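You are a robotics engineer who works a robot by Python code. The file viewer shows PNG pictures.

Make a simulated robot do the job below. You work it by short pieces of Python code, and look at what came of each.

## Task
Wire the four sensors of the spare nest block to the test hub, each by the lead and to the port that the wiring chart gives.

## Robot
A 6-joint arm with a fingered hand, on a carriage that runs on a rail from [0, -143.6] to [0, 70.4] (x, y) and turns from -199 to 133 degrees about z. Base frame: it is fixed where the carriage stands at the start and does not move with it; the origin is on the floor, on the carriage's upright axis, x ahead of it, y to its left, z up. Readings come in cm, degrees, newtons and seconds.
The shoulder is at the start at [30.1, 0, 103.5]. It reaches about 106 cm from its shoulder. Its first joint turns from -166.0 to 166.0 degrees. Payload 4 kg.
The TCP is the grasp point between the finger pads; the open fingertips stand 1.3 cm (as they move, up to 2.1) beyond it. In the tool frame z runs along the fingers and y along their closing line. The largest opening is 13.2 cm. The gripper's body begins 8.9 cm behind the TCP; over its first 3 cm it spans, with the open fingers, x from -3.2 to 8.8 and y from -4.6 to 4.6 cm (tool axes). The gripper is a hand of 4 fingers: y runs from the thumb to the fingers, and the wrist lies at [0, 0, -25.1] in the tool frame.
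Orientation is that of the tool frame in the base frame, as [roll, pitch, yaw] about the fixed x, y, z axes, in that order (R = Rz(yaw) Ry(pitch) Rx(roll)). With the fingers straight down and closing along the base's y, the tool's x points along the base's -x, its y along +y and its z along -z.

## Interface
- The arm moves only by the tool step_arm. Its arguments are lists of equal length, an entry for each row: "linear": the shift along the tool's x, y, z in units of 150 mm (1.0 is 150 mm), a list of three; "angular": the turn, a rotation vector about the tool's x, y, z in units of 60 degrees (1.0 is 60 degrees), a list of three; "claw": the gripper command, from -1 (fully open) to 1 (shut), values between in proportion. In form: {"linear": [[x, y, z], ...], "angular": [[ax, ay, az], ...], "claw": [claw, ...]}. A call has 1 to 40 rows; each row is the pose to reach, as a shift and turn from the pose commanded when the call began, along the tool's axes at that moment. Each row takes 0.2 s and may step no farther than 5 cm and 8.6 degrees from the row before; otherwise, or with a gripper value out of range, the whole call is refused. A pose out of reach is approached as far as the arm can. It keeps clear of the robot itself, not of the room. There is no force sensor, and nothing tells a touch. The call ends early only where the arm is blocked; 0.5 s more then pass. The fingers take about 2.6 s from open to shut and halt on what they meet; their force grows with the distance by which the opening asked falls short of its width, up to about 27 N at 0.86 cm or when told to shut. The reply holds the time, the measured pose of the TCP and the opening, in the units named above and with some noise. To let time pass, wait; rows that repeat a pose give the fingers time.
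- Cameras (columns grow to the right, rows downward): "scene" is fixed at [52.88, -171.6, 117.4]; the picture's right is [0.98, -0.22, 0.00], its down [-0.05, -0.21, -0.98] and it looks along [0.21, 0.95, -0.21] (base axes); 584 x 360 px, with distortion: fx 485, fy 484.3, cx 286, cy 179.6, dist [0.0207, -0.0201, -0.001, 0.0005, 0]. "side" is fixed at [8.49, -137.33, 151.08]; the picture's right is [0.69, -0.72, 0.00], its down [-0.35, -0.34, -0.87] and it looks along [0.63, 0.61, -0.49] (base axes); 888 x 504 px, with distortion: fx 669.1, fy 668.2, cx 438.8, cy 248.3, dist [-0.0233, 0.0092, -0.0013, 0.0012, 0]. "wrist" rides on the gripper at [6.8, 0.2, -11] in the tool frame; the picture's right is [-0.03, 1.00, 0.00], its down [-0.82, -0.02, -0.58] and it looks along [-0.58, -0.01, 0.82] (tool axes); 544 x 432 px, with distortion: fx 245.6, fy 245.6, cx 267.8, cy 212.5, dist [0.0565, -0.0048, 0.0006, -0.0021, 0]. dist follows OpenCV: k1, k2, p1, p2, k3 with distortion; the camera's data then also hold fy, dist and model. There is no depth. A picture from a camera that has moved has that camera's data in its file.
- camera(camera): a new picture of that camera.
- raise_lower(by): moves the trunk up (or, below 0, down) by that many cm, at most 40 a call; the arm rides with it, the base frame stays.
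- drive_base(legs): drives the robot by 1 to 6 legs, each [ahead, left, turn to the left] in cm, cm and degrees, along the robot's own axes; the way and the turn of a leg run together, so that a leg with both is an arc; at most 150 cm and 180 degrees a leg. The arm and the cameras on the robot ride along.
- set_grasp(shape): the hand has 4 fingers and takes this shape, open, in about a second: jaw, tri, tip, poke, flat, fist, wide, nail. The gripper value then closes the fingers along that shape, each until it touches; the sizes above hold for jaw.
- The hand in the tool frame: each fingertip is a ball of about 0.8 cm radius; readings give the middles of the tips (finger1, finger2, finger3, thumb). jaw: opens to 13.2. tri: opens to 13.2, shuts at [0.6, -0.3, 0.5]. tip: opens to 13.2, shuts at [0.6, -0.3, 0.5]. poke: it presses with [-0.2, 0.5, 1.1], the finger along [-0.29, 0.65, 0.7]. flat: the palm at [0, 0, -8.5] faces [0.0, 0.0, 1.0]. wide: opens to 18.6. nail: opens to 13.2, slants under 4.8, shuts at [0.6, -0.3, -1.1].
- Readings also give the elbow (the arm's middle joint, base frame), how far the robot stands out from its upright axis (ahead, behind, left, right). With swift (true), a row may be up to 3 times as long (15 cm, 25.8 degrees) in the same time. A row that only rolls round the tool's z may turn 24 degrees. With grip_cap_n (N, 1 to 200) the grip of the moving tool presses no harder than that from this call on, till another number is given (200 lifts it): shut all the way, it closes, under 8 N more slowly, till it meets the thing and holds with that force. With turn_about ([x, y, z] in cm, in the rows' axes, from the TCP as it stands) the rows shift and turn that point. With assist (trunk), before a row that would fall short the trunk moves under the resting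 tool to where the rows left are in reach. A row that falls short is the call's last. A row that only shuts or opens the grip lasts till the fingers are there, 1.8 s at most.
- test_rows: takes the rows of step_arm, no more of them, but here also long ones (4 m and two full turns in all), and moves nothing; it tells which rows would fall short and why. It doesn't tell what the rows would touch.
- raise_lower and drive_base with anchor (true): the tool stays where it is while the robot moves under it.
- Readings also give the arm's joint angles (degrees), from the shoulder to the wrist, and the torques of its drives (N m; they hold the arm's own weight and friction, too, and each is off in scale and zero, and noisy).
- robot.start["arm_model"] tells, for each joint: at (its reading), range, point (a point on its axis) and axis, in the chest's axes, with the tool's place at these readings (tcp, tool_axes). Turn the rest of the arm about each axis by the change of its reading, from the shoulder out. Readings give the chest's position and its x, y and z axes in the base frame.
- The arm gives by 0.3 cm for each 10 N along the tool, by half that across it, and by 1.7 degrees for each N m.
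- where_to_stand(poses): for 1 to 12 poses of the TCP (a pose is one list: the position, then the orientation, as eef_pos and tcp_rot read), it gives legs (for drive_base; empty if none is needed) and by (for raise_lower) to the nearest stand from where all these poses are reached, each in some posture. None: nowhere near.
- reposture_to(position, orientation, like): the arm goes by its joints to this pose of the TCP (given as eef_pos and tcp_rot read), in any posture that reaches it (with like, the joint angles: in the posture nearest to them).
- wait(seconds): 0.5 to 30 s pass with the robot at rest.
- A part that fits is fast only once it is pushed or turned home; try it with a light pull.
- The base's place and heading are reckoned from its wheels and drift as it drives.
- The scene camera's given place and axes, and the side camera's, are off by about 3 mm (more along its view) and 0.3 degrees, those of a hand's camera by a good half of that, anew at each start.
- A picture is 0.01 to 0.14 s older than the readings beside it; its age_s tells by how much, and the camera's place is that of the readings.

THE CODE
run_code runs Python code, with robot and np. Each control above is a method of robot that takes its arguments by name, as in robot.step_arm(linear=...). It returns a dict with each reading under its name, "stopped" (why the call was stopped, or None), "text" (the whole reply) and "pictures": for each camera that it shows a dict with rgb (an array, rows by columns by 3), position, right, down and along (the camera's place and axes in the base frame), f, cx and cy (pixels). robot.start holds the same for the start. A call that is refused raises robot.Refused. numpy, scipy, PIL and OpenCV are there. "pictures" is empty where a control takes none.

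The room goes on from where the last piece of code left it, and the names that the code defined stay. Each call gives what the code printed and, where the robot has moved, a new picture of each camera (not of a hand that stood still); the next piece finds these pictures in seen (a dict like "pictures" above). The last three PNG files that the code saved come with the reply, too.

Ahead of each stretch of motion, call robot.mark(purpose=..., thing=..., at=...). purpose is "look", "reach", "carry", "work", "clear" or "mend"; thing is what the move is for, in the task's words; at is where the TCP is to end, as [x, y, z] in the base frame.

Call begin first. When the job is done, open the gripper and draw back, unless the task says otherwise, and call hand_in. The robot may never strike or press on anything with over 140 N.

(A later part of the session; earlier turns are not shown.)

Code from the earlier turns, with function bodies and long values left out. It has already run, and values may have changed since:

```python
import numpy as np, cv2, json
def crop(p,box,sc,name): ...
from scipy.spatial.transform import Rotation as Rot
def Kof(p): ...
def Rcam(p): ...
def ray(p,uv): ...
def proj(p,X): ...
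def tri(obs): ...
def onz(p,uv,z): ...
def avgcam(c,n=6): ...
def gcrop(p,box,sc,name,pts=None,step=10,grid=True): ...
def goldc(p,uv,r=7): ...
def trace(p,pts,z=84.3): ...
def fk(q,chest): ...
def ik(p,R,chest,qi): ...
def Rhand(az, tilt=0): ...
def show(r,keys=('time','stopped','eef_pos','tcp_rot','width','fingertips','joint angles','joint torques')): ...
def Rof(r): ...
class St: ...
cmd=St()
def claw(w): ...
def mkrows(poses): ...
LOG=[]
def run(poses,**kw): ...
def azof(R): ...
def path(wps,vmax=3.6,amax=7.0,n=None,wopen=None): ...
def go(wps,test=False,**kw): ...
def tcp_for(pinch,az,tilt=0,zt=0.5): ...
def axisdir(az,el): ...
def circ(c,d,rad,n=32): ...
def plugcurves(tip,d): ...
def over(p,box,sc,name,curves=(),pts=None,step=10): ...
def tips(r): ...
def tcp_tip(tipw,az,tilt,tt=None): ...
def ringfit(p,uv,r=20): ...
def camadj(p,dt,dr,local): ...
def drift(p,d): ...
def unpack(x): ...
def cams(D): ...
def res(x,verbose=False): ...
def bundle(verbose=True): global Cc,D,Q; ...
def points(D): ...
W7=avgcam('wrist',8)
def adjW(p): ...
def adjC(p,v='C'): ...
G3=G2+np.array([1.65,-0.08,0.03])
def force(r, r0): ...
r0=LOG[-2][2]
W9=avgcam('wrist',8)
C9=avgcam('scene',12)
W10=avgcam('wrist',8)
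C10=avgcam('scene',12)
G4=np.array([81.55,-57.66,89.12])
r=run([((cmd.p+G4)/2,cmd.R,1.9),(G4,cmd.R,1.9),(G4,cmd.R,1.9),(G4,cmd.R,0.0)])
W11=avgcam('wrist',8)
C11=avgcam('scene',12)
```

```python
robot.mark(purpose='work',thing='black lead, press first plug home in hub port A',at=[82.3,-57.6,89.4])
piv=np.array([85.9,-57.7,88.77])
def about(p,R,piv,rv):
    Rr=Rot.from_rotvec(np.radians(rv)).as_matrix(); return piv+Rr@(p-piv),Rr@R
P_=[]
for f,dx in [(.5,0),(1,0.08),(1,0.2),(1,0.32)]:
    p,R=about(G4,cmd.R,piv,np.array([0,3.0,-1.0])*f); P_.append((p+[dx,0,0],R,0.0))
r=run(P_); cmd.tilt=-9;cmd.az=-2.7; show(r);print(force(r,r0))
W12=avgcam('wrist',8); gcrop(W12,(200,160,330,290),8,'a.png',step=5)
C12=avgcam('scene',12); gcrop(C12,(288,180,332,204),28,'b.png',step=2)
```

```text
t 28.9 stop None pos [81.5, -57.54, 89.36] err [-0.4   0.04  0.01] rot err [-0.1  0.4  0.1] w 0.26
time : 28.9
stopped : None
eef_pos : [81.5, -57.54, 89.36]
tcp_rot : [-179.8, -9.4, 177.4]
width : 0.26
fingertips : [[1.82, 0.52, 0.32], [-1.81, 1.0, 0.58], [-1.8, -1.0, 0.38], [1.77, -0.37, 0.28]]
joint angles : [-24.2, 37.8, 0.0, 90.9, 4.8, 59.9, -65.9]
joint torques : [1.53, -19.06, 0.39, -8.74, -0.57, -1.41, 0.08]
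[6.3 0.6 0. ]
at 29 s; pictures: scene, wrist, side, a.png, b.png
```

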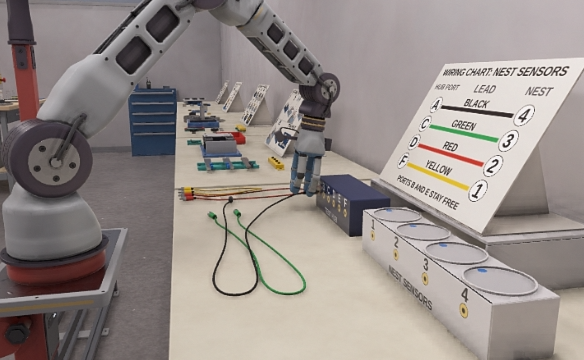

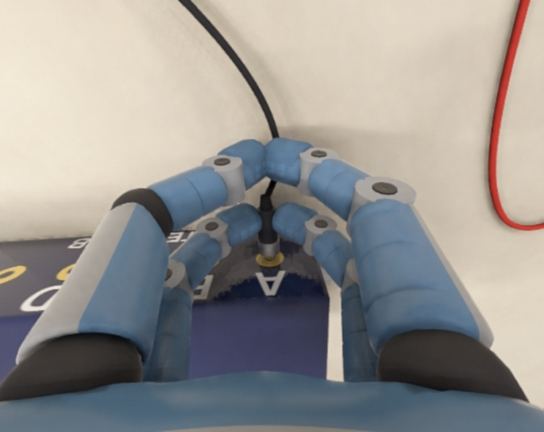

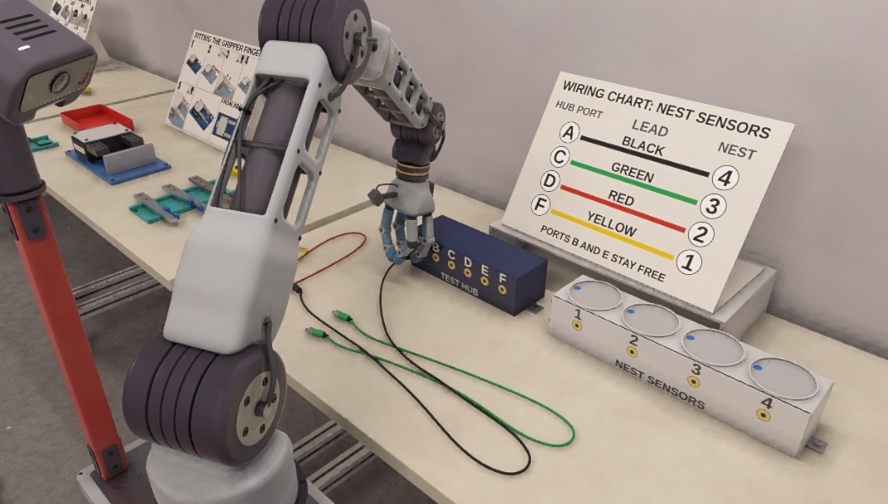

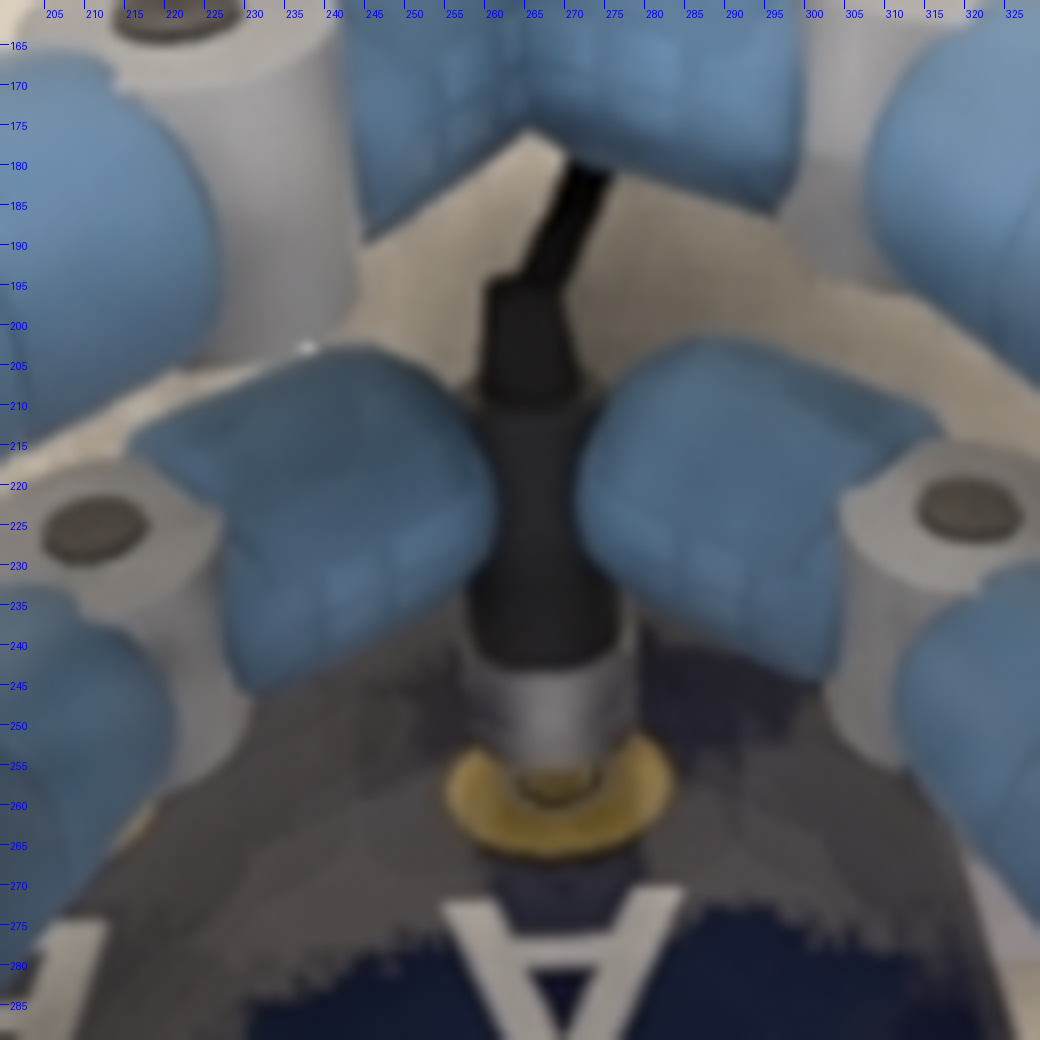

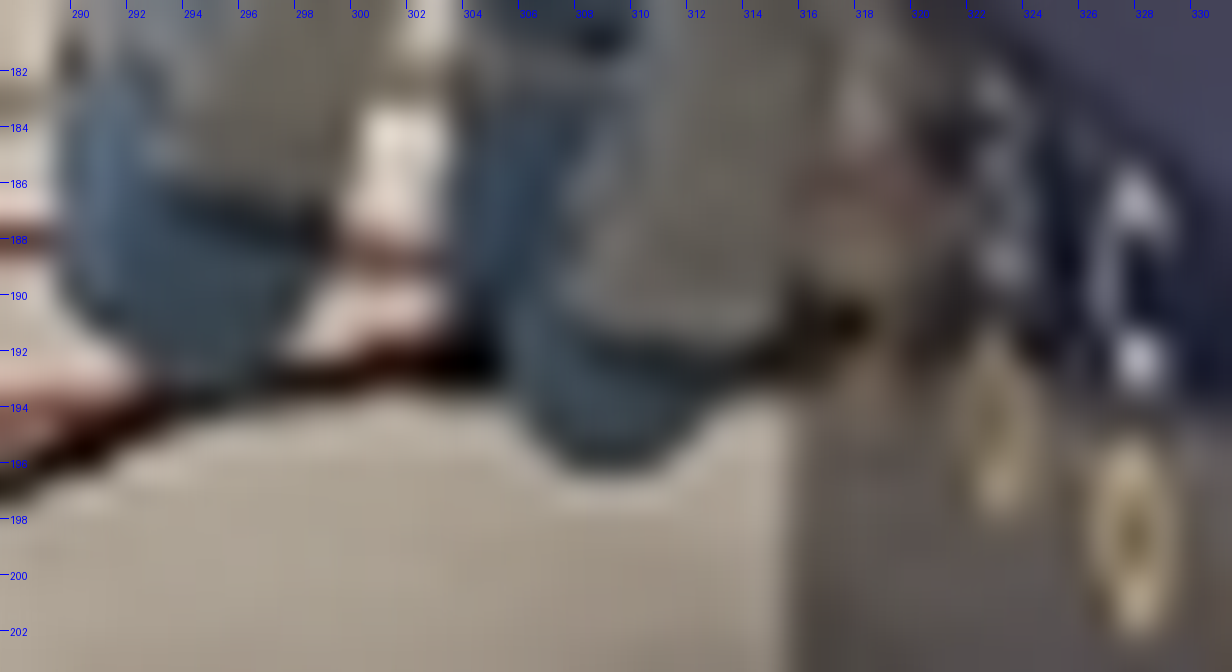

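```python
p0=cmd.p.copy()
r=run([(p0+[dx,0,0],cmd.R,0.0) for dx in (0.1,0.2,0.3)]); show(r);print(force(r,r0))
W13=avgcam('wrist',8); gcrop(W13,(200,160,330,290),8,'a.png',step=5)
C13=avgcam('scene',12); gcrop(C13,(288,180,332,204),28,'b.png',step=2)
```

```text
t 29.9 stop None pos [81.68, -57.66, 89.3] err [-0.52 -0.08 -0.05] rot err [0.  0.6 0.1] w 0.26
time : 29.9
stopped : None
eef_pos : [81.68, -57.66, 89.3]
tcp_rot : [-179.9, -9.6, 177.4]
width : 0.26
fingertips : [[1.82, 0.52, 0.32], [-1.81, 1.0, 0.58], [-1.8, -1.0, 0.38], [1.77, -0.37, 0.28]]
joint angles : [-24.1, 38.1, 0.0, 90.4, 4.8, 60.2, -66.0]
joint torques : [3.18, -19.63, 0.36, -10.13, -1.14, -2.28, 0.03]
[10.3 -0.7  0. ]
at 35 s; pictures: scene, wrist, side, a.png, b.png
```

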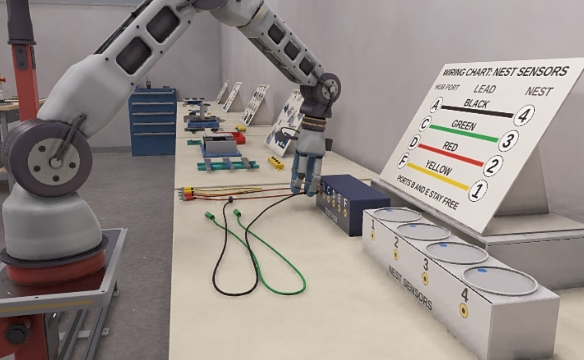

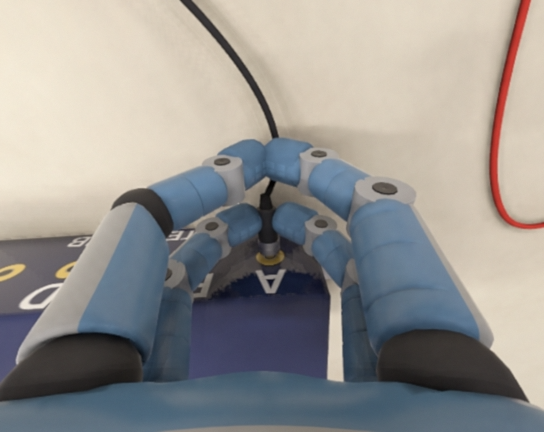

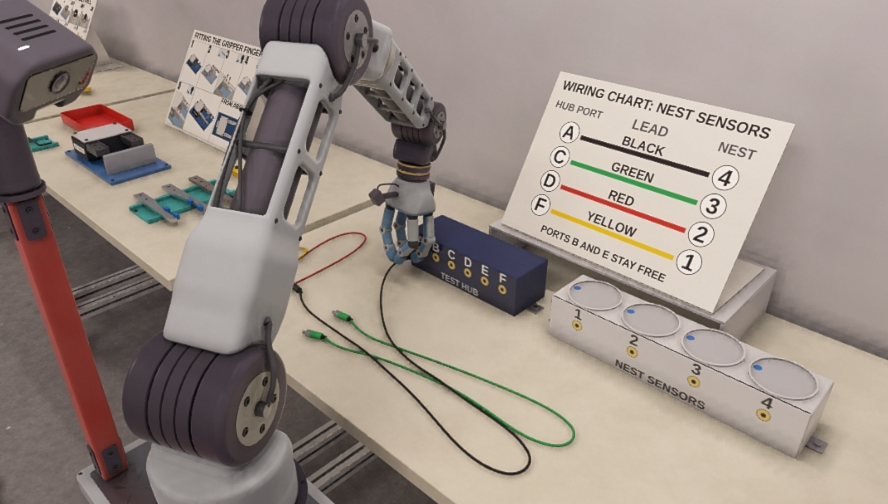

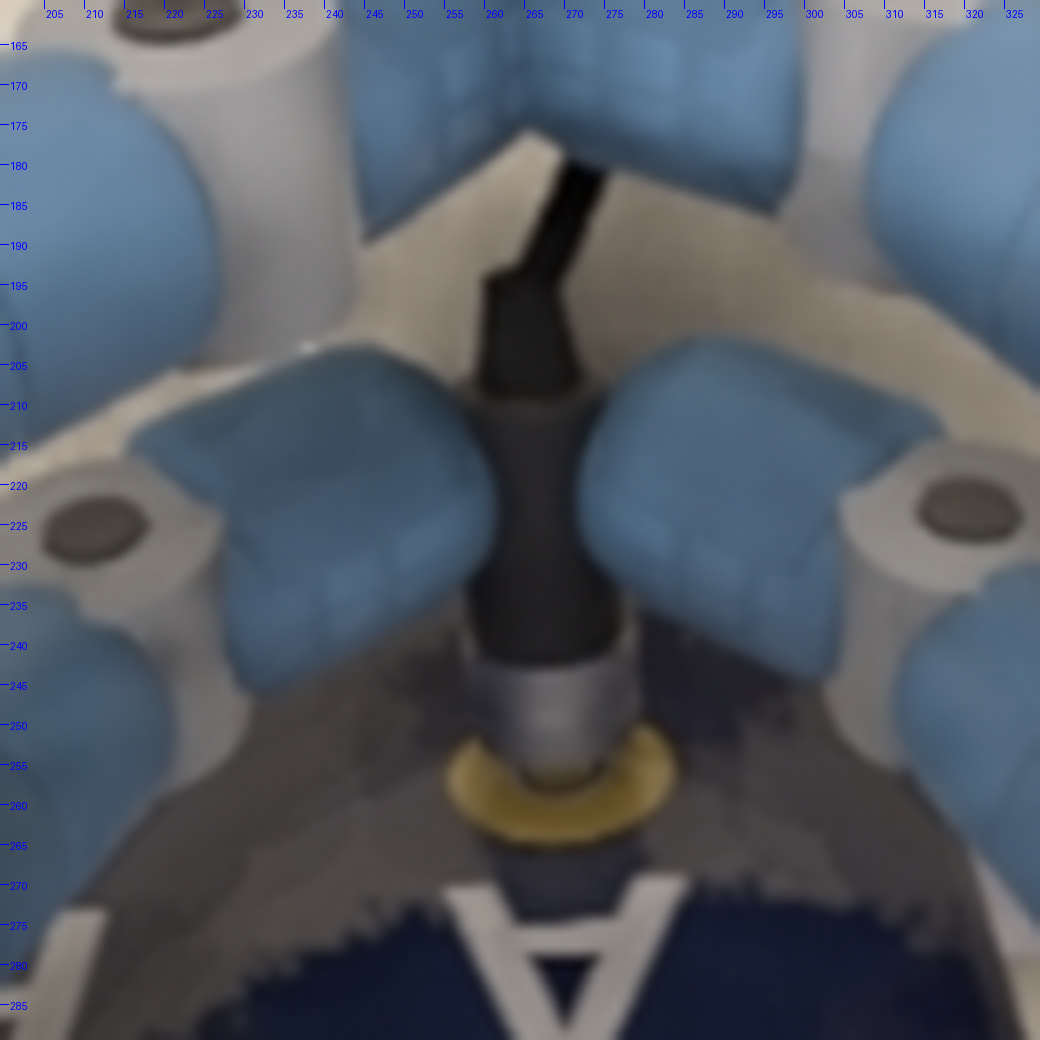

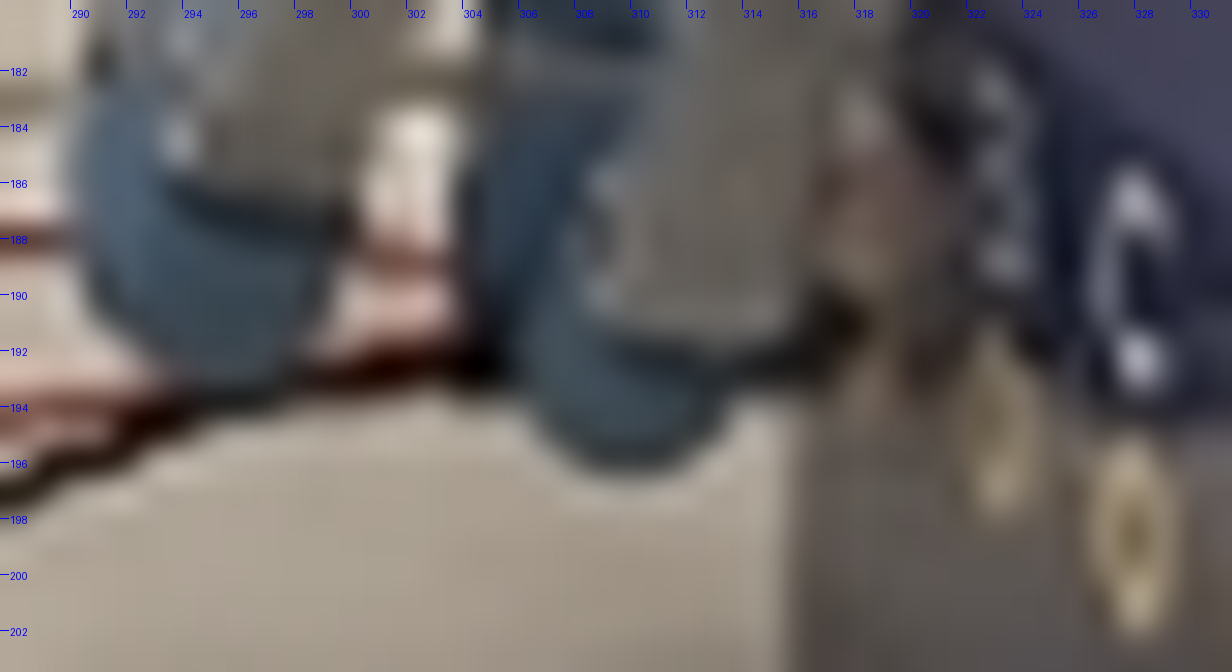

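```python
p0=cmd.p.copy()
r=run([(p0+[dx,0,0.02],cmd.R,0.0) for dx in (0.15,0.3,0.45)]); show(r);print(force(r,r0))
W14=avgcam('wrist',4); gcrop(W14,(200,160,330,290),8,'a.png',step=5)
C14=avgcam('scene',4); gcrop(C14,(288,180,332,204),28,'b.png',step=2)
```

```text
t 39.0 stop None pos [82.09, -57.57, 89.47] err [-0.56  0.01  0.1 ] rot err [0.  0.5 0.1] w 0.26
time : 39.0
stopped : None
eef_pos : [82.09, -57.57, 89.47]
tcp_rot : [-179.9, -9.5, 177.4]
width : 0.26
fingertips : [[1.82, 0.52, 0.32], [-1.81, 1.0, 0.58], [-1.8, -1.0, 0.38], [1.77, -0.37, 0.28]]
joint angles : [-23.9, 38.4, 0.0, 89.6, 4.8, 60.7, -66.1]
joint torques : [3.39, -19.03, 0.4, -10.3, -1.13, -2.43, 0.01]
[10.9 -0.5 -0.8]
at 41 s; pictures: scene, wrist, side, a.png, b.png
```

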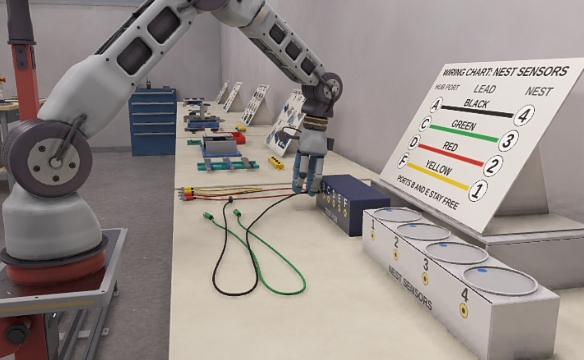

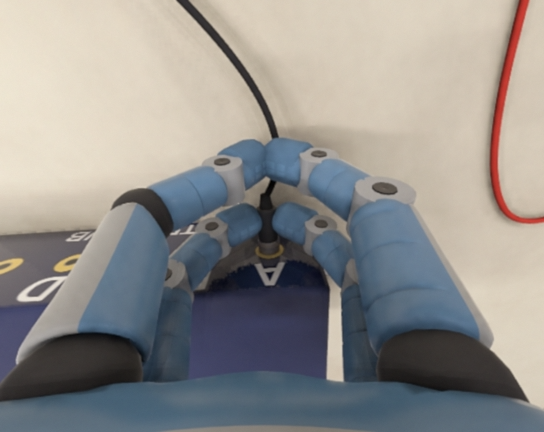

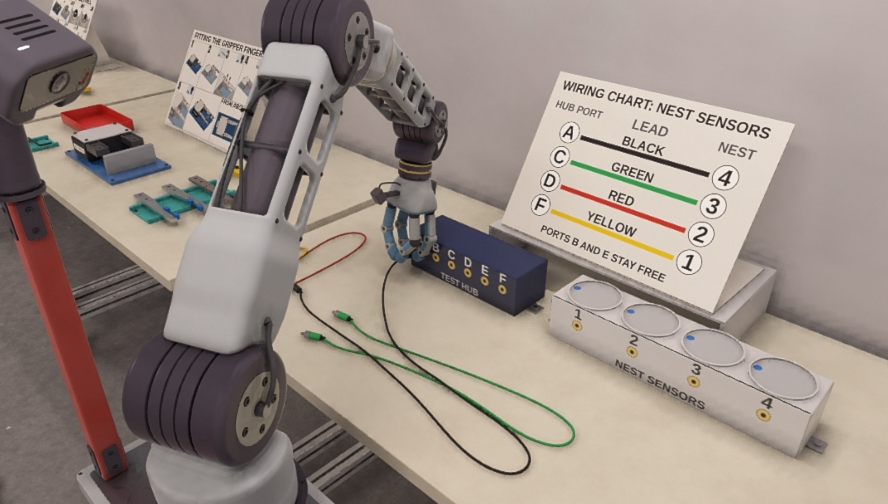

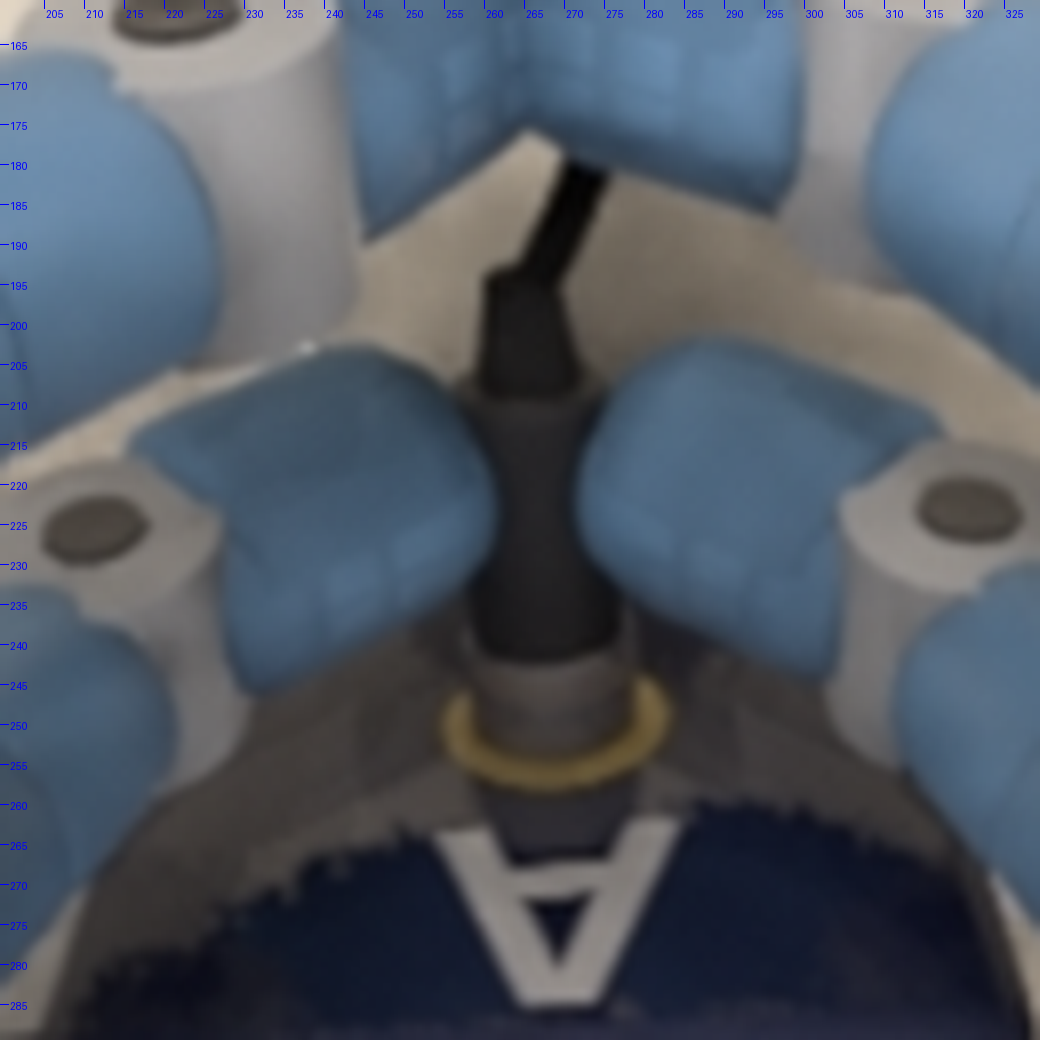

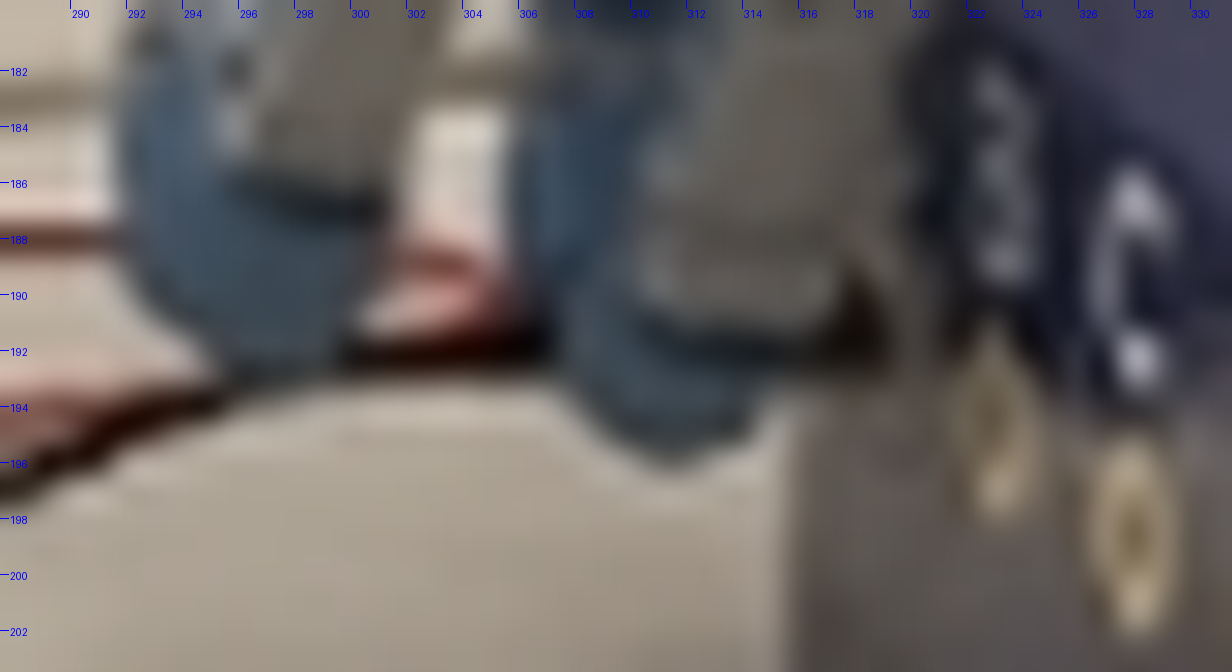

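```python
p0=cmd.p.copy()
r=run([(p0+[dx,0,0.0],cmd.R,0.0) for dx in (0.13,0.25)]); show(r);print(force(r,r0))
W15=avgcam('wrist',4); gcrop(W15,(200,160,330,290),8,'a.png',step=5)
```

```text
t 44.3 stop None pos [82.25, -57.56, 89.51] err [-0.65  0.02  0.14] rot err [-0.1  0.7  0.2] w 0.26
time : 44.3
stopped : None
eef_pos : [82.25, -57.56, 89.51]
tcp_rot : [-179.8, -9.7, 177.5]
width : 0.26
fingertips : [[1.82, 0.52, 0.32], [-1.81, 1.0, 0.58], [-1.8, -1.0, 0.38], [1.77, -0.37, 0.28]]
joint angles : [-23.9, 38.7, 0.0, 89.2, 4.8, 61.1, -66.2]
joint torques : [5.14, -19.19, 0.43, -12.1, -1.78, -3.77, 0.02]
[16.7 -1.2 -2. ]
at 45 s; pictures: scene, wrist, side, a.png
```

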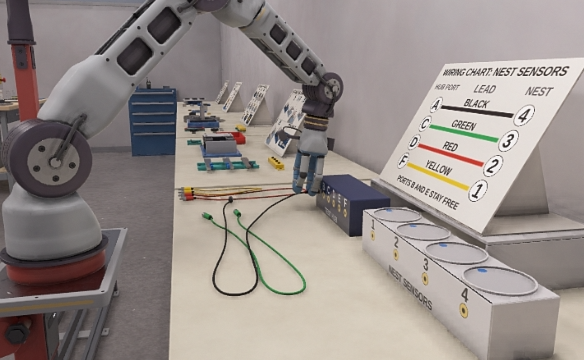

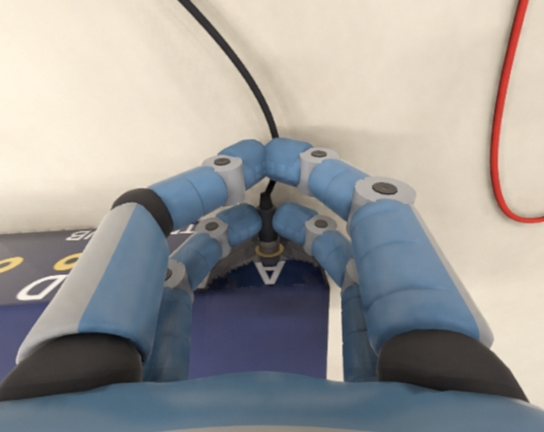

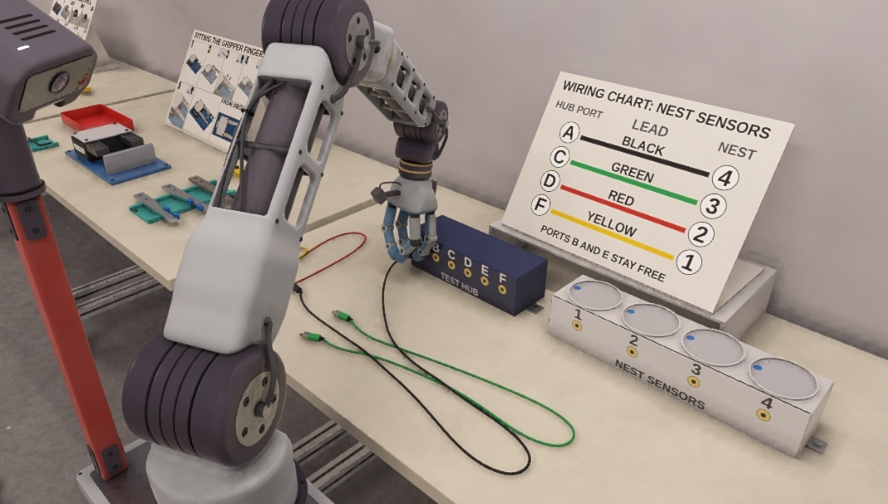

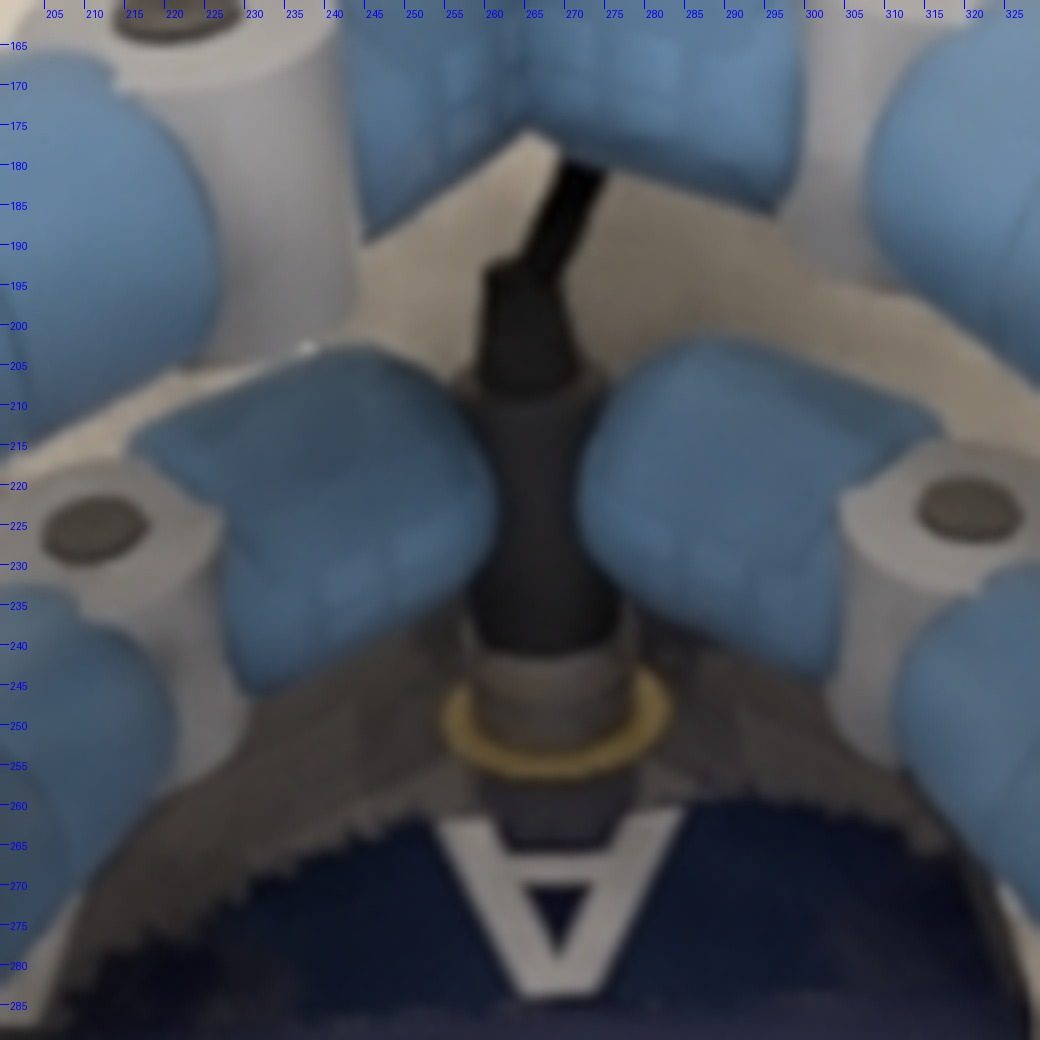

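```python
robot.mark(purpose='work',thing='black lead, light pull on the plug in hub port A',at=[82.1,-57.6,89.4])
p0=cmd.p.copy()
r=run([(p0+[dx,0,0.03],cmd.R,0.0) for dx in (-0.3,-0.6,-0.78)]); show(r);print(force(r,r0))
W16=avgcam('wrist',4); gcrop(W16,(200,160,330,290),8,'a.png',step=5)
```

```text
t 45.8 stop None pos [82.04, -57.61, 89.42] err [-0.08 -0.03  0.02] rot err [0.1 0.2 0.2] w 0.26
time : 45.8
stopped : None
eef_pos : [82.04, -57.61, 89.42]
tcp_rot : [-180.0, -9.2, 177.5]
width : 0.26
fingertips : [[1.82, 0.52, 0.32], [-1.81, 1.0, 0.58], [-1.8, -1.0, 0.38], [1.77, -0.37, 0.28]]
joint angles : [-24.0, 38.1, 0.0, 90.1, 4.7, 60.2, -66.1]
joint torques : [0.42, -18.74, 0.39, -6.53, -0.37, -0.11, 0.11]
[ 1.2 -0.4  0.6]
at 46 s; pictures: scene, wrist, side, a.png
```

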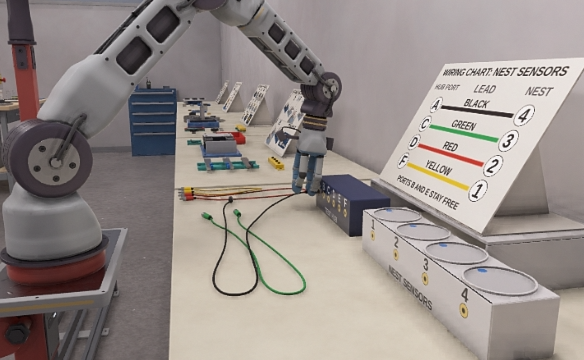

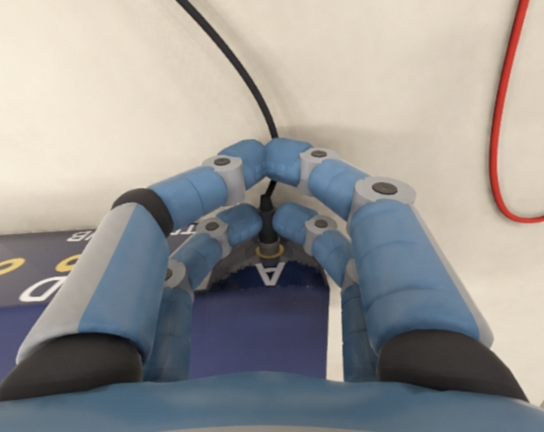

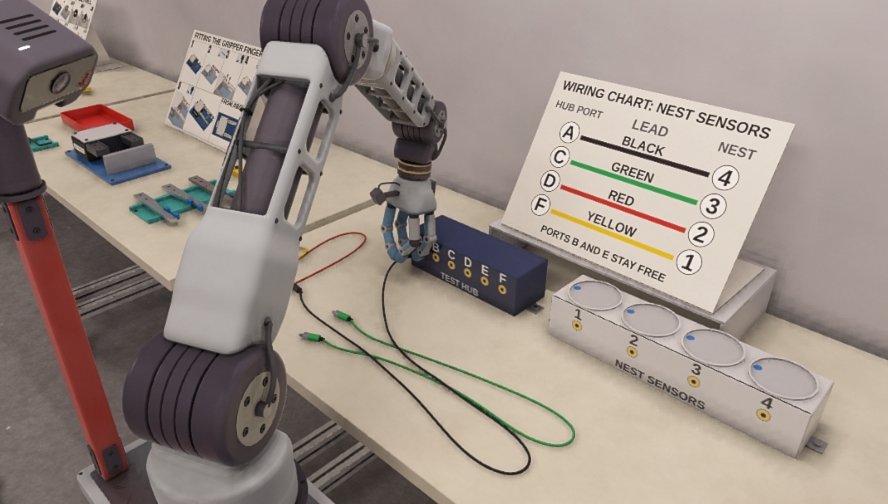

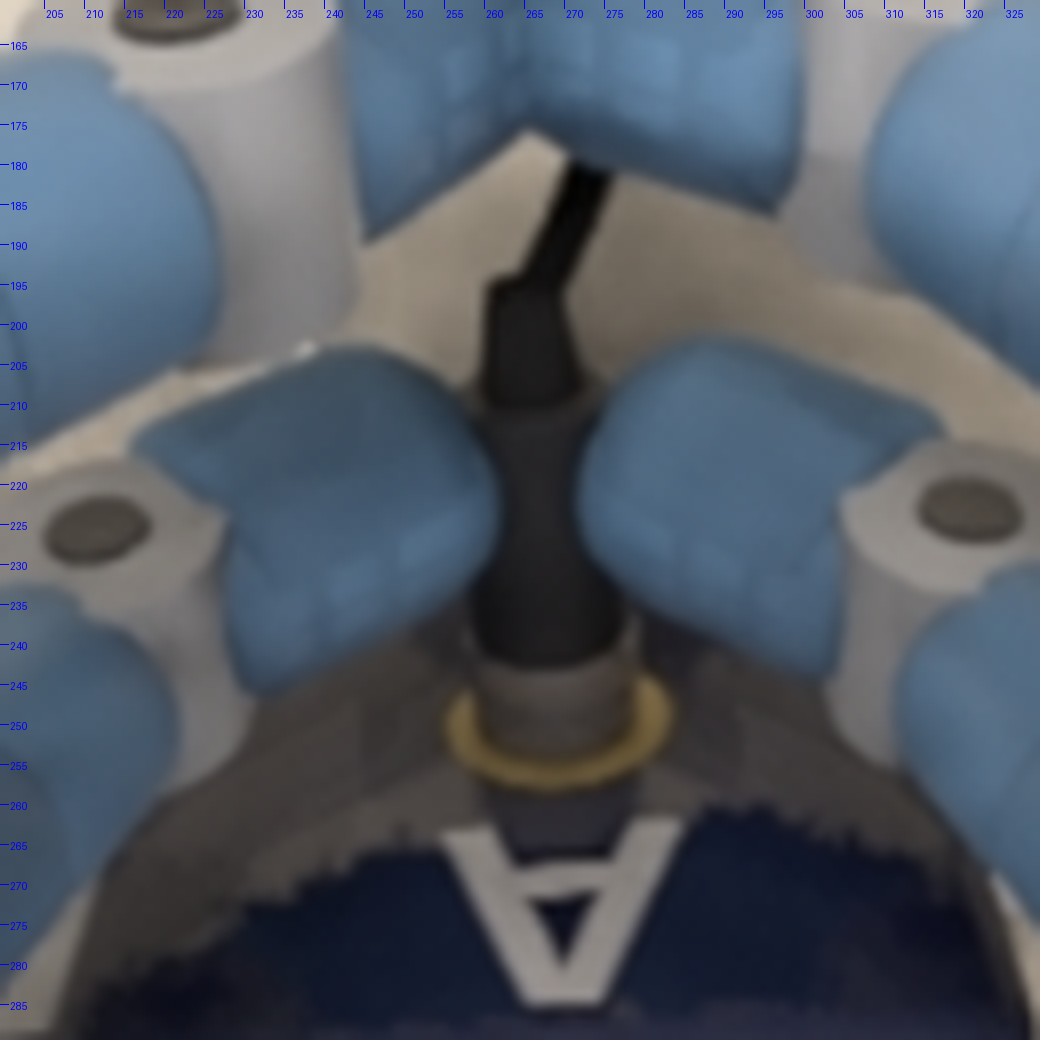

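```python
p0=cmd.p.copy()
r=run([(p0+[dx,0,0.0],cmd.R,0.0) for dx in (-0.1,-0.2)]); show(r);print(force(r,r0))
W17=avgcam('wrist',4); gcrop(W17,(200,160,330,290),8,'a.png',step=5)
S=avgcam('side',3); C=avgcam('scene',3); gcrop(S,(275,265,375,355),10,'b.png')
```

```text
t 50.0 stop None pos [81.96, -57.58, 89.55] err [0.04 0.   0.15] rot err [ 0.1 -0.1  0.1] w 0.26
time : 50.0
stopped : None
eef_pos : [81.96, -57.58, 89.55]
tcp_rot : [180.0, -8.9, 177.4]
width : 0.26
fingertips : [[1.82, 0.52, 0.32], [-1.81, 1.0, 0.58], [-1.8, -1.0, 0.38], [1.77, -0.37, 0.28]]
joint angles : [-24.1, 37.8, 0.0, 90.6, 4.6, 59.7, -66.0]
joint torques : [-0.59, -17.67, 0.52, -4.56, 0.33, 1.3, 0.05]
[-4.8  0.2  0.7]
at 50 s; pictures: scene, wrist, side, a.png, b.png
```

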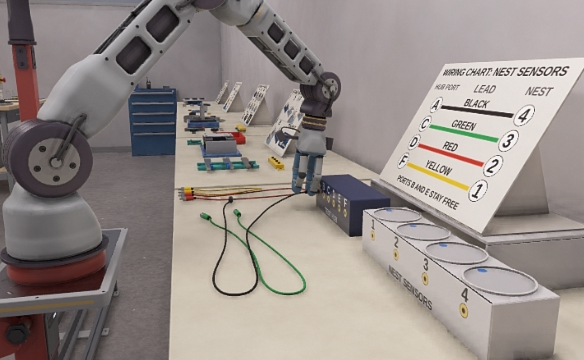

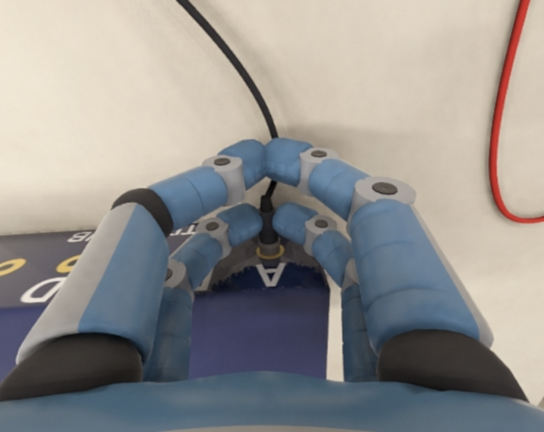

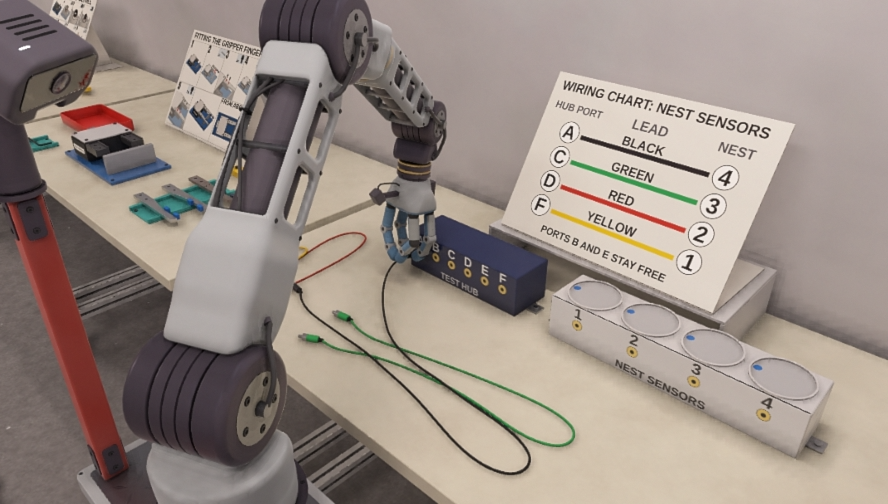

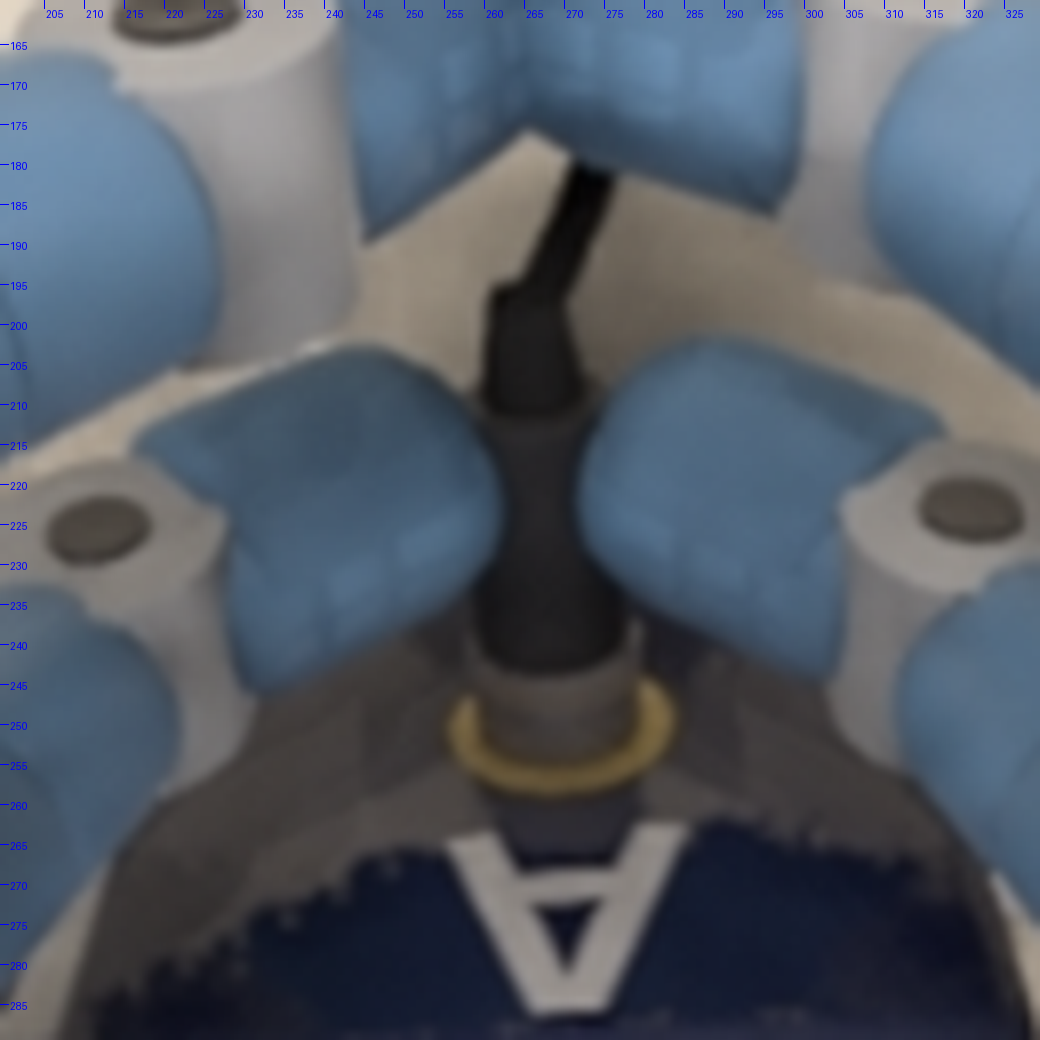

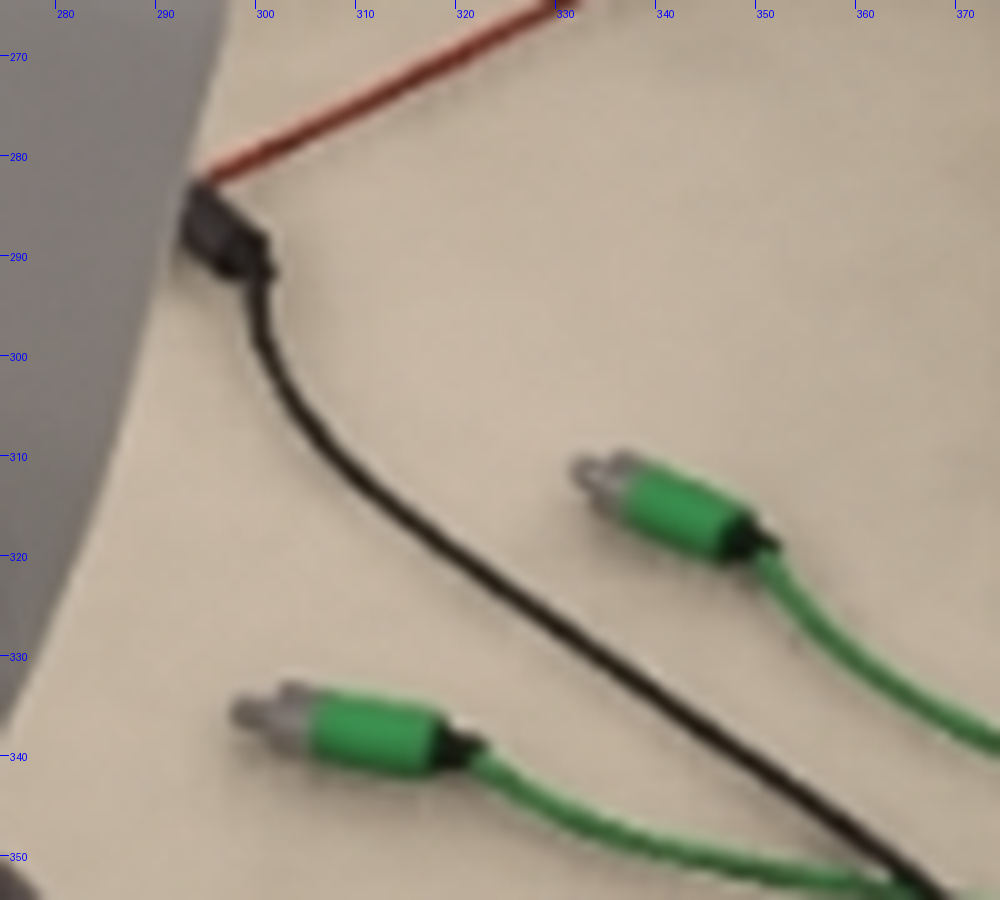

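```python
def release():
    p0=cmd.p+np.array([0.15,0,0]); return run([(p0,cmd.R,0.0),(p0,cmd.R,2.0)])
robot.mark(purpose='clear',thing='black lead, plug in hub port A',at=[81.5,-57.6,92.5])
release()
H=tcp_for((64.93,-46.74,84.82),83,-6,0.55)
robot.mark(purpose='reach',thing='black lead, second plug',at=[float(H[0]),float(H[1]),85.3])
r=go([(cmd.p[0]-.3,cmd.p[1],92,cmd.az,-8,2.0),(74,-54,93,38,-6,2.0),(H[0],H[1],88.6,83,-6,2.0)]); show(r); rH=r
Wh=avgcam('wrist',4)
tipK=np.array([64.93,-46.74,84.65])+2.9*axisdir(83,0)
over(Wh,(200,130,340,260),8,'a.png',plugcurves(tipK,axisdir(83,0)),step=5)
S=avgcam('side',3); gcrop(S,(370,205,480,295),10,'b.png')
```

```text
t 51.4 stop None pos [82.03, -57.55, 89.35] err [-0.04  0.03 -0.05] rot err [0.1 0.1 0.2] w 1.99
t 55.4 stop None pos [64.62, -48.58, 88.65] err [-0.1  -0.12  0.05] rot err [-0.2 -0.1 -0.1] w 1.96
time : 55.4
stopped : None
eef_pos : [64.62, -48.58, 88.65]
tcp_rot : [-179.9, -6.2, -97.1]
width : 1.96
fingertips : [[1.82, 1.85, 0.48], [-1.79, 1.78, 0.54], [-1.8, -1.82, 0.43], [1.81, -1.85, 0.5]]
joint angles : [-46.6, 27.4, 0.0, 111.5, -5.2, 46.2, -122.6]
joint torques : [0.13, -15.03, 0.4, -5.42, -0.2, 0.07, 0.09]
at 57 s; pictures: scene, wrist, side, a.png, b.png
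```

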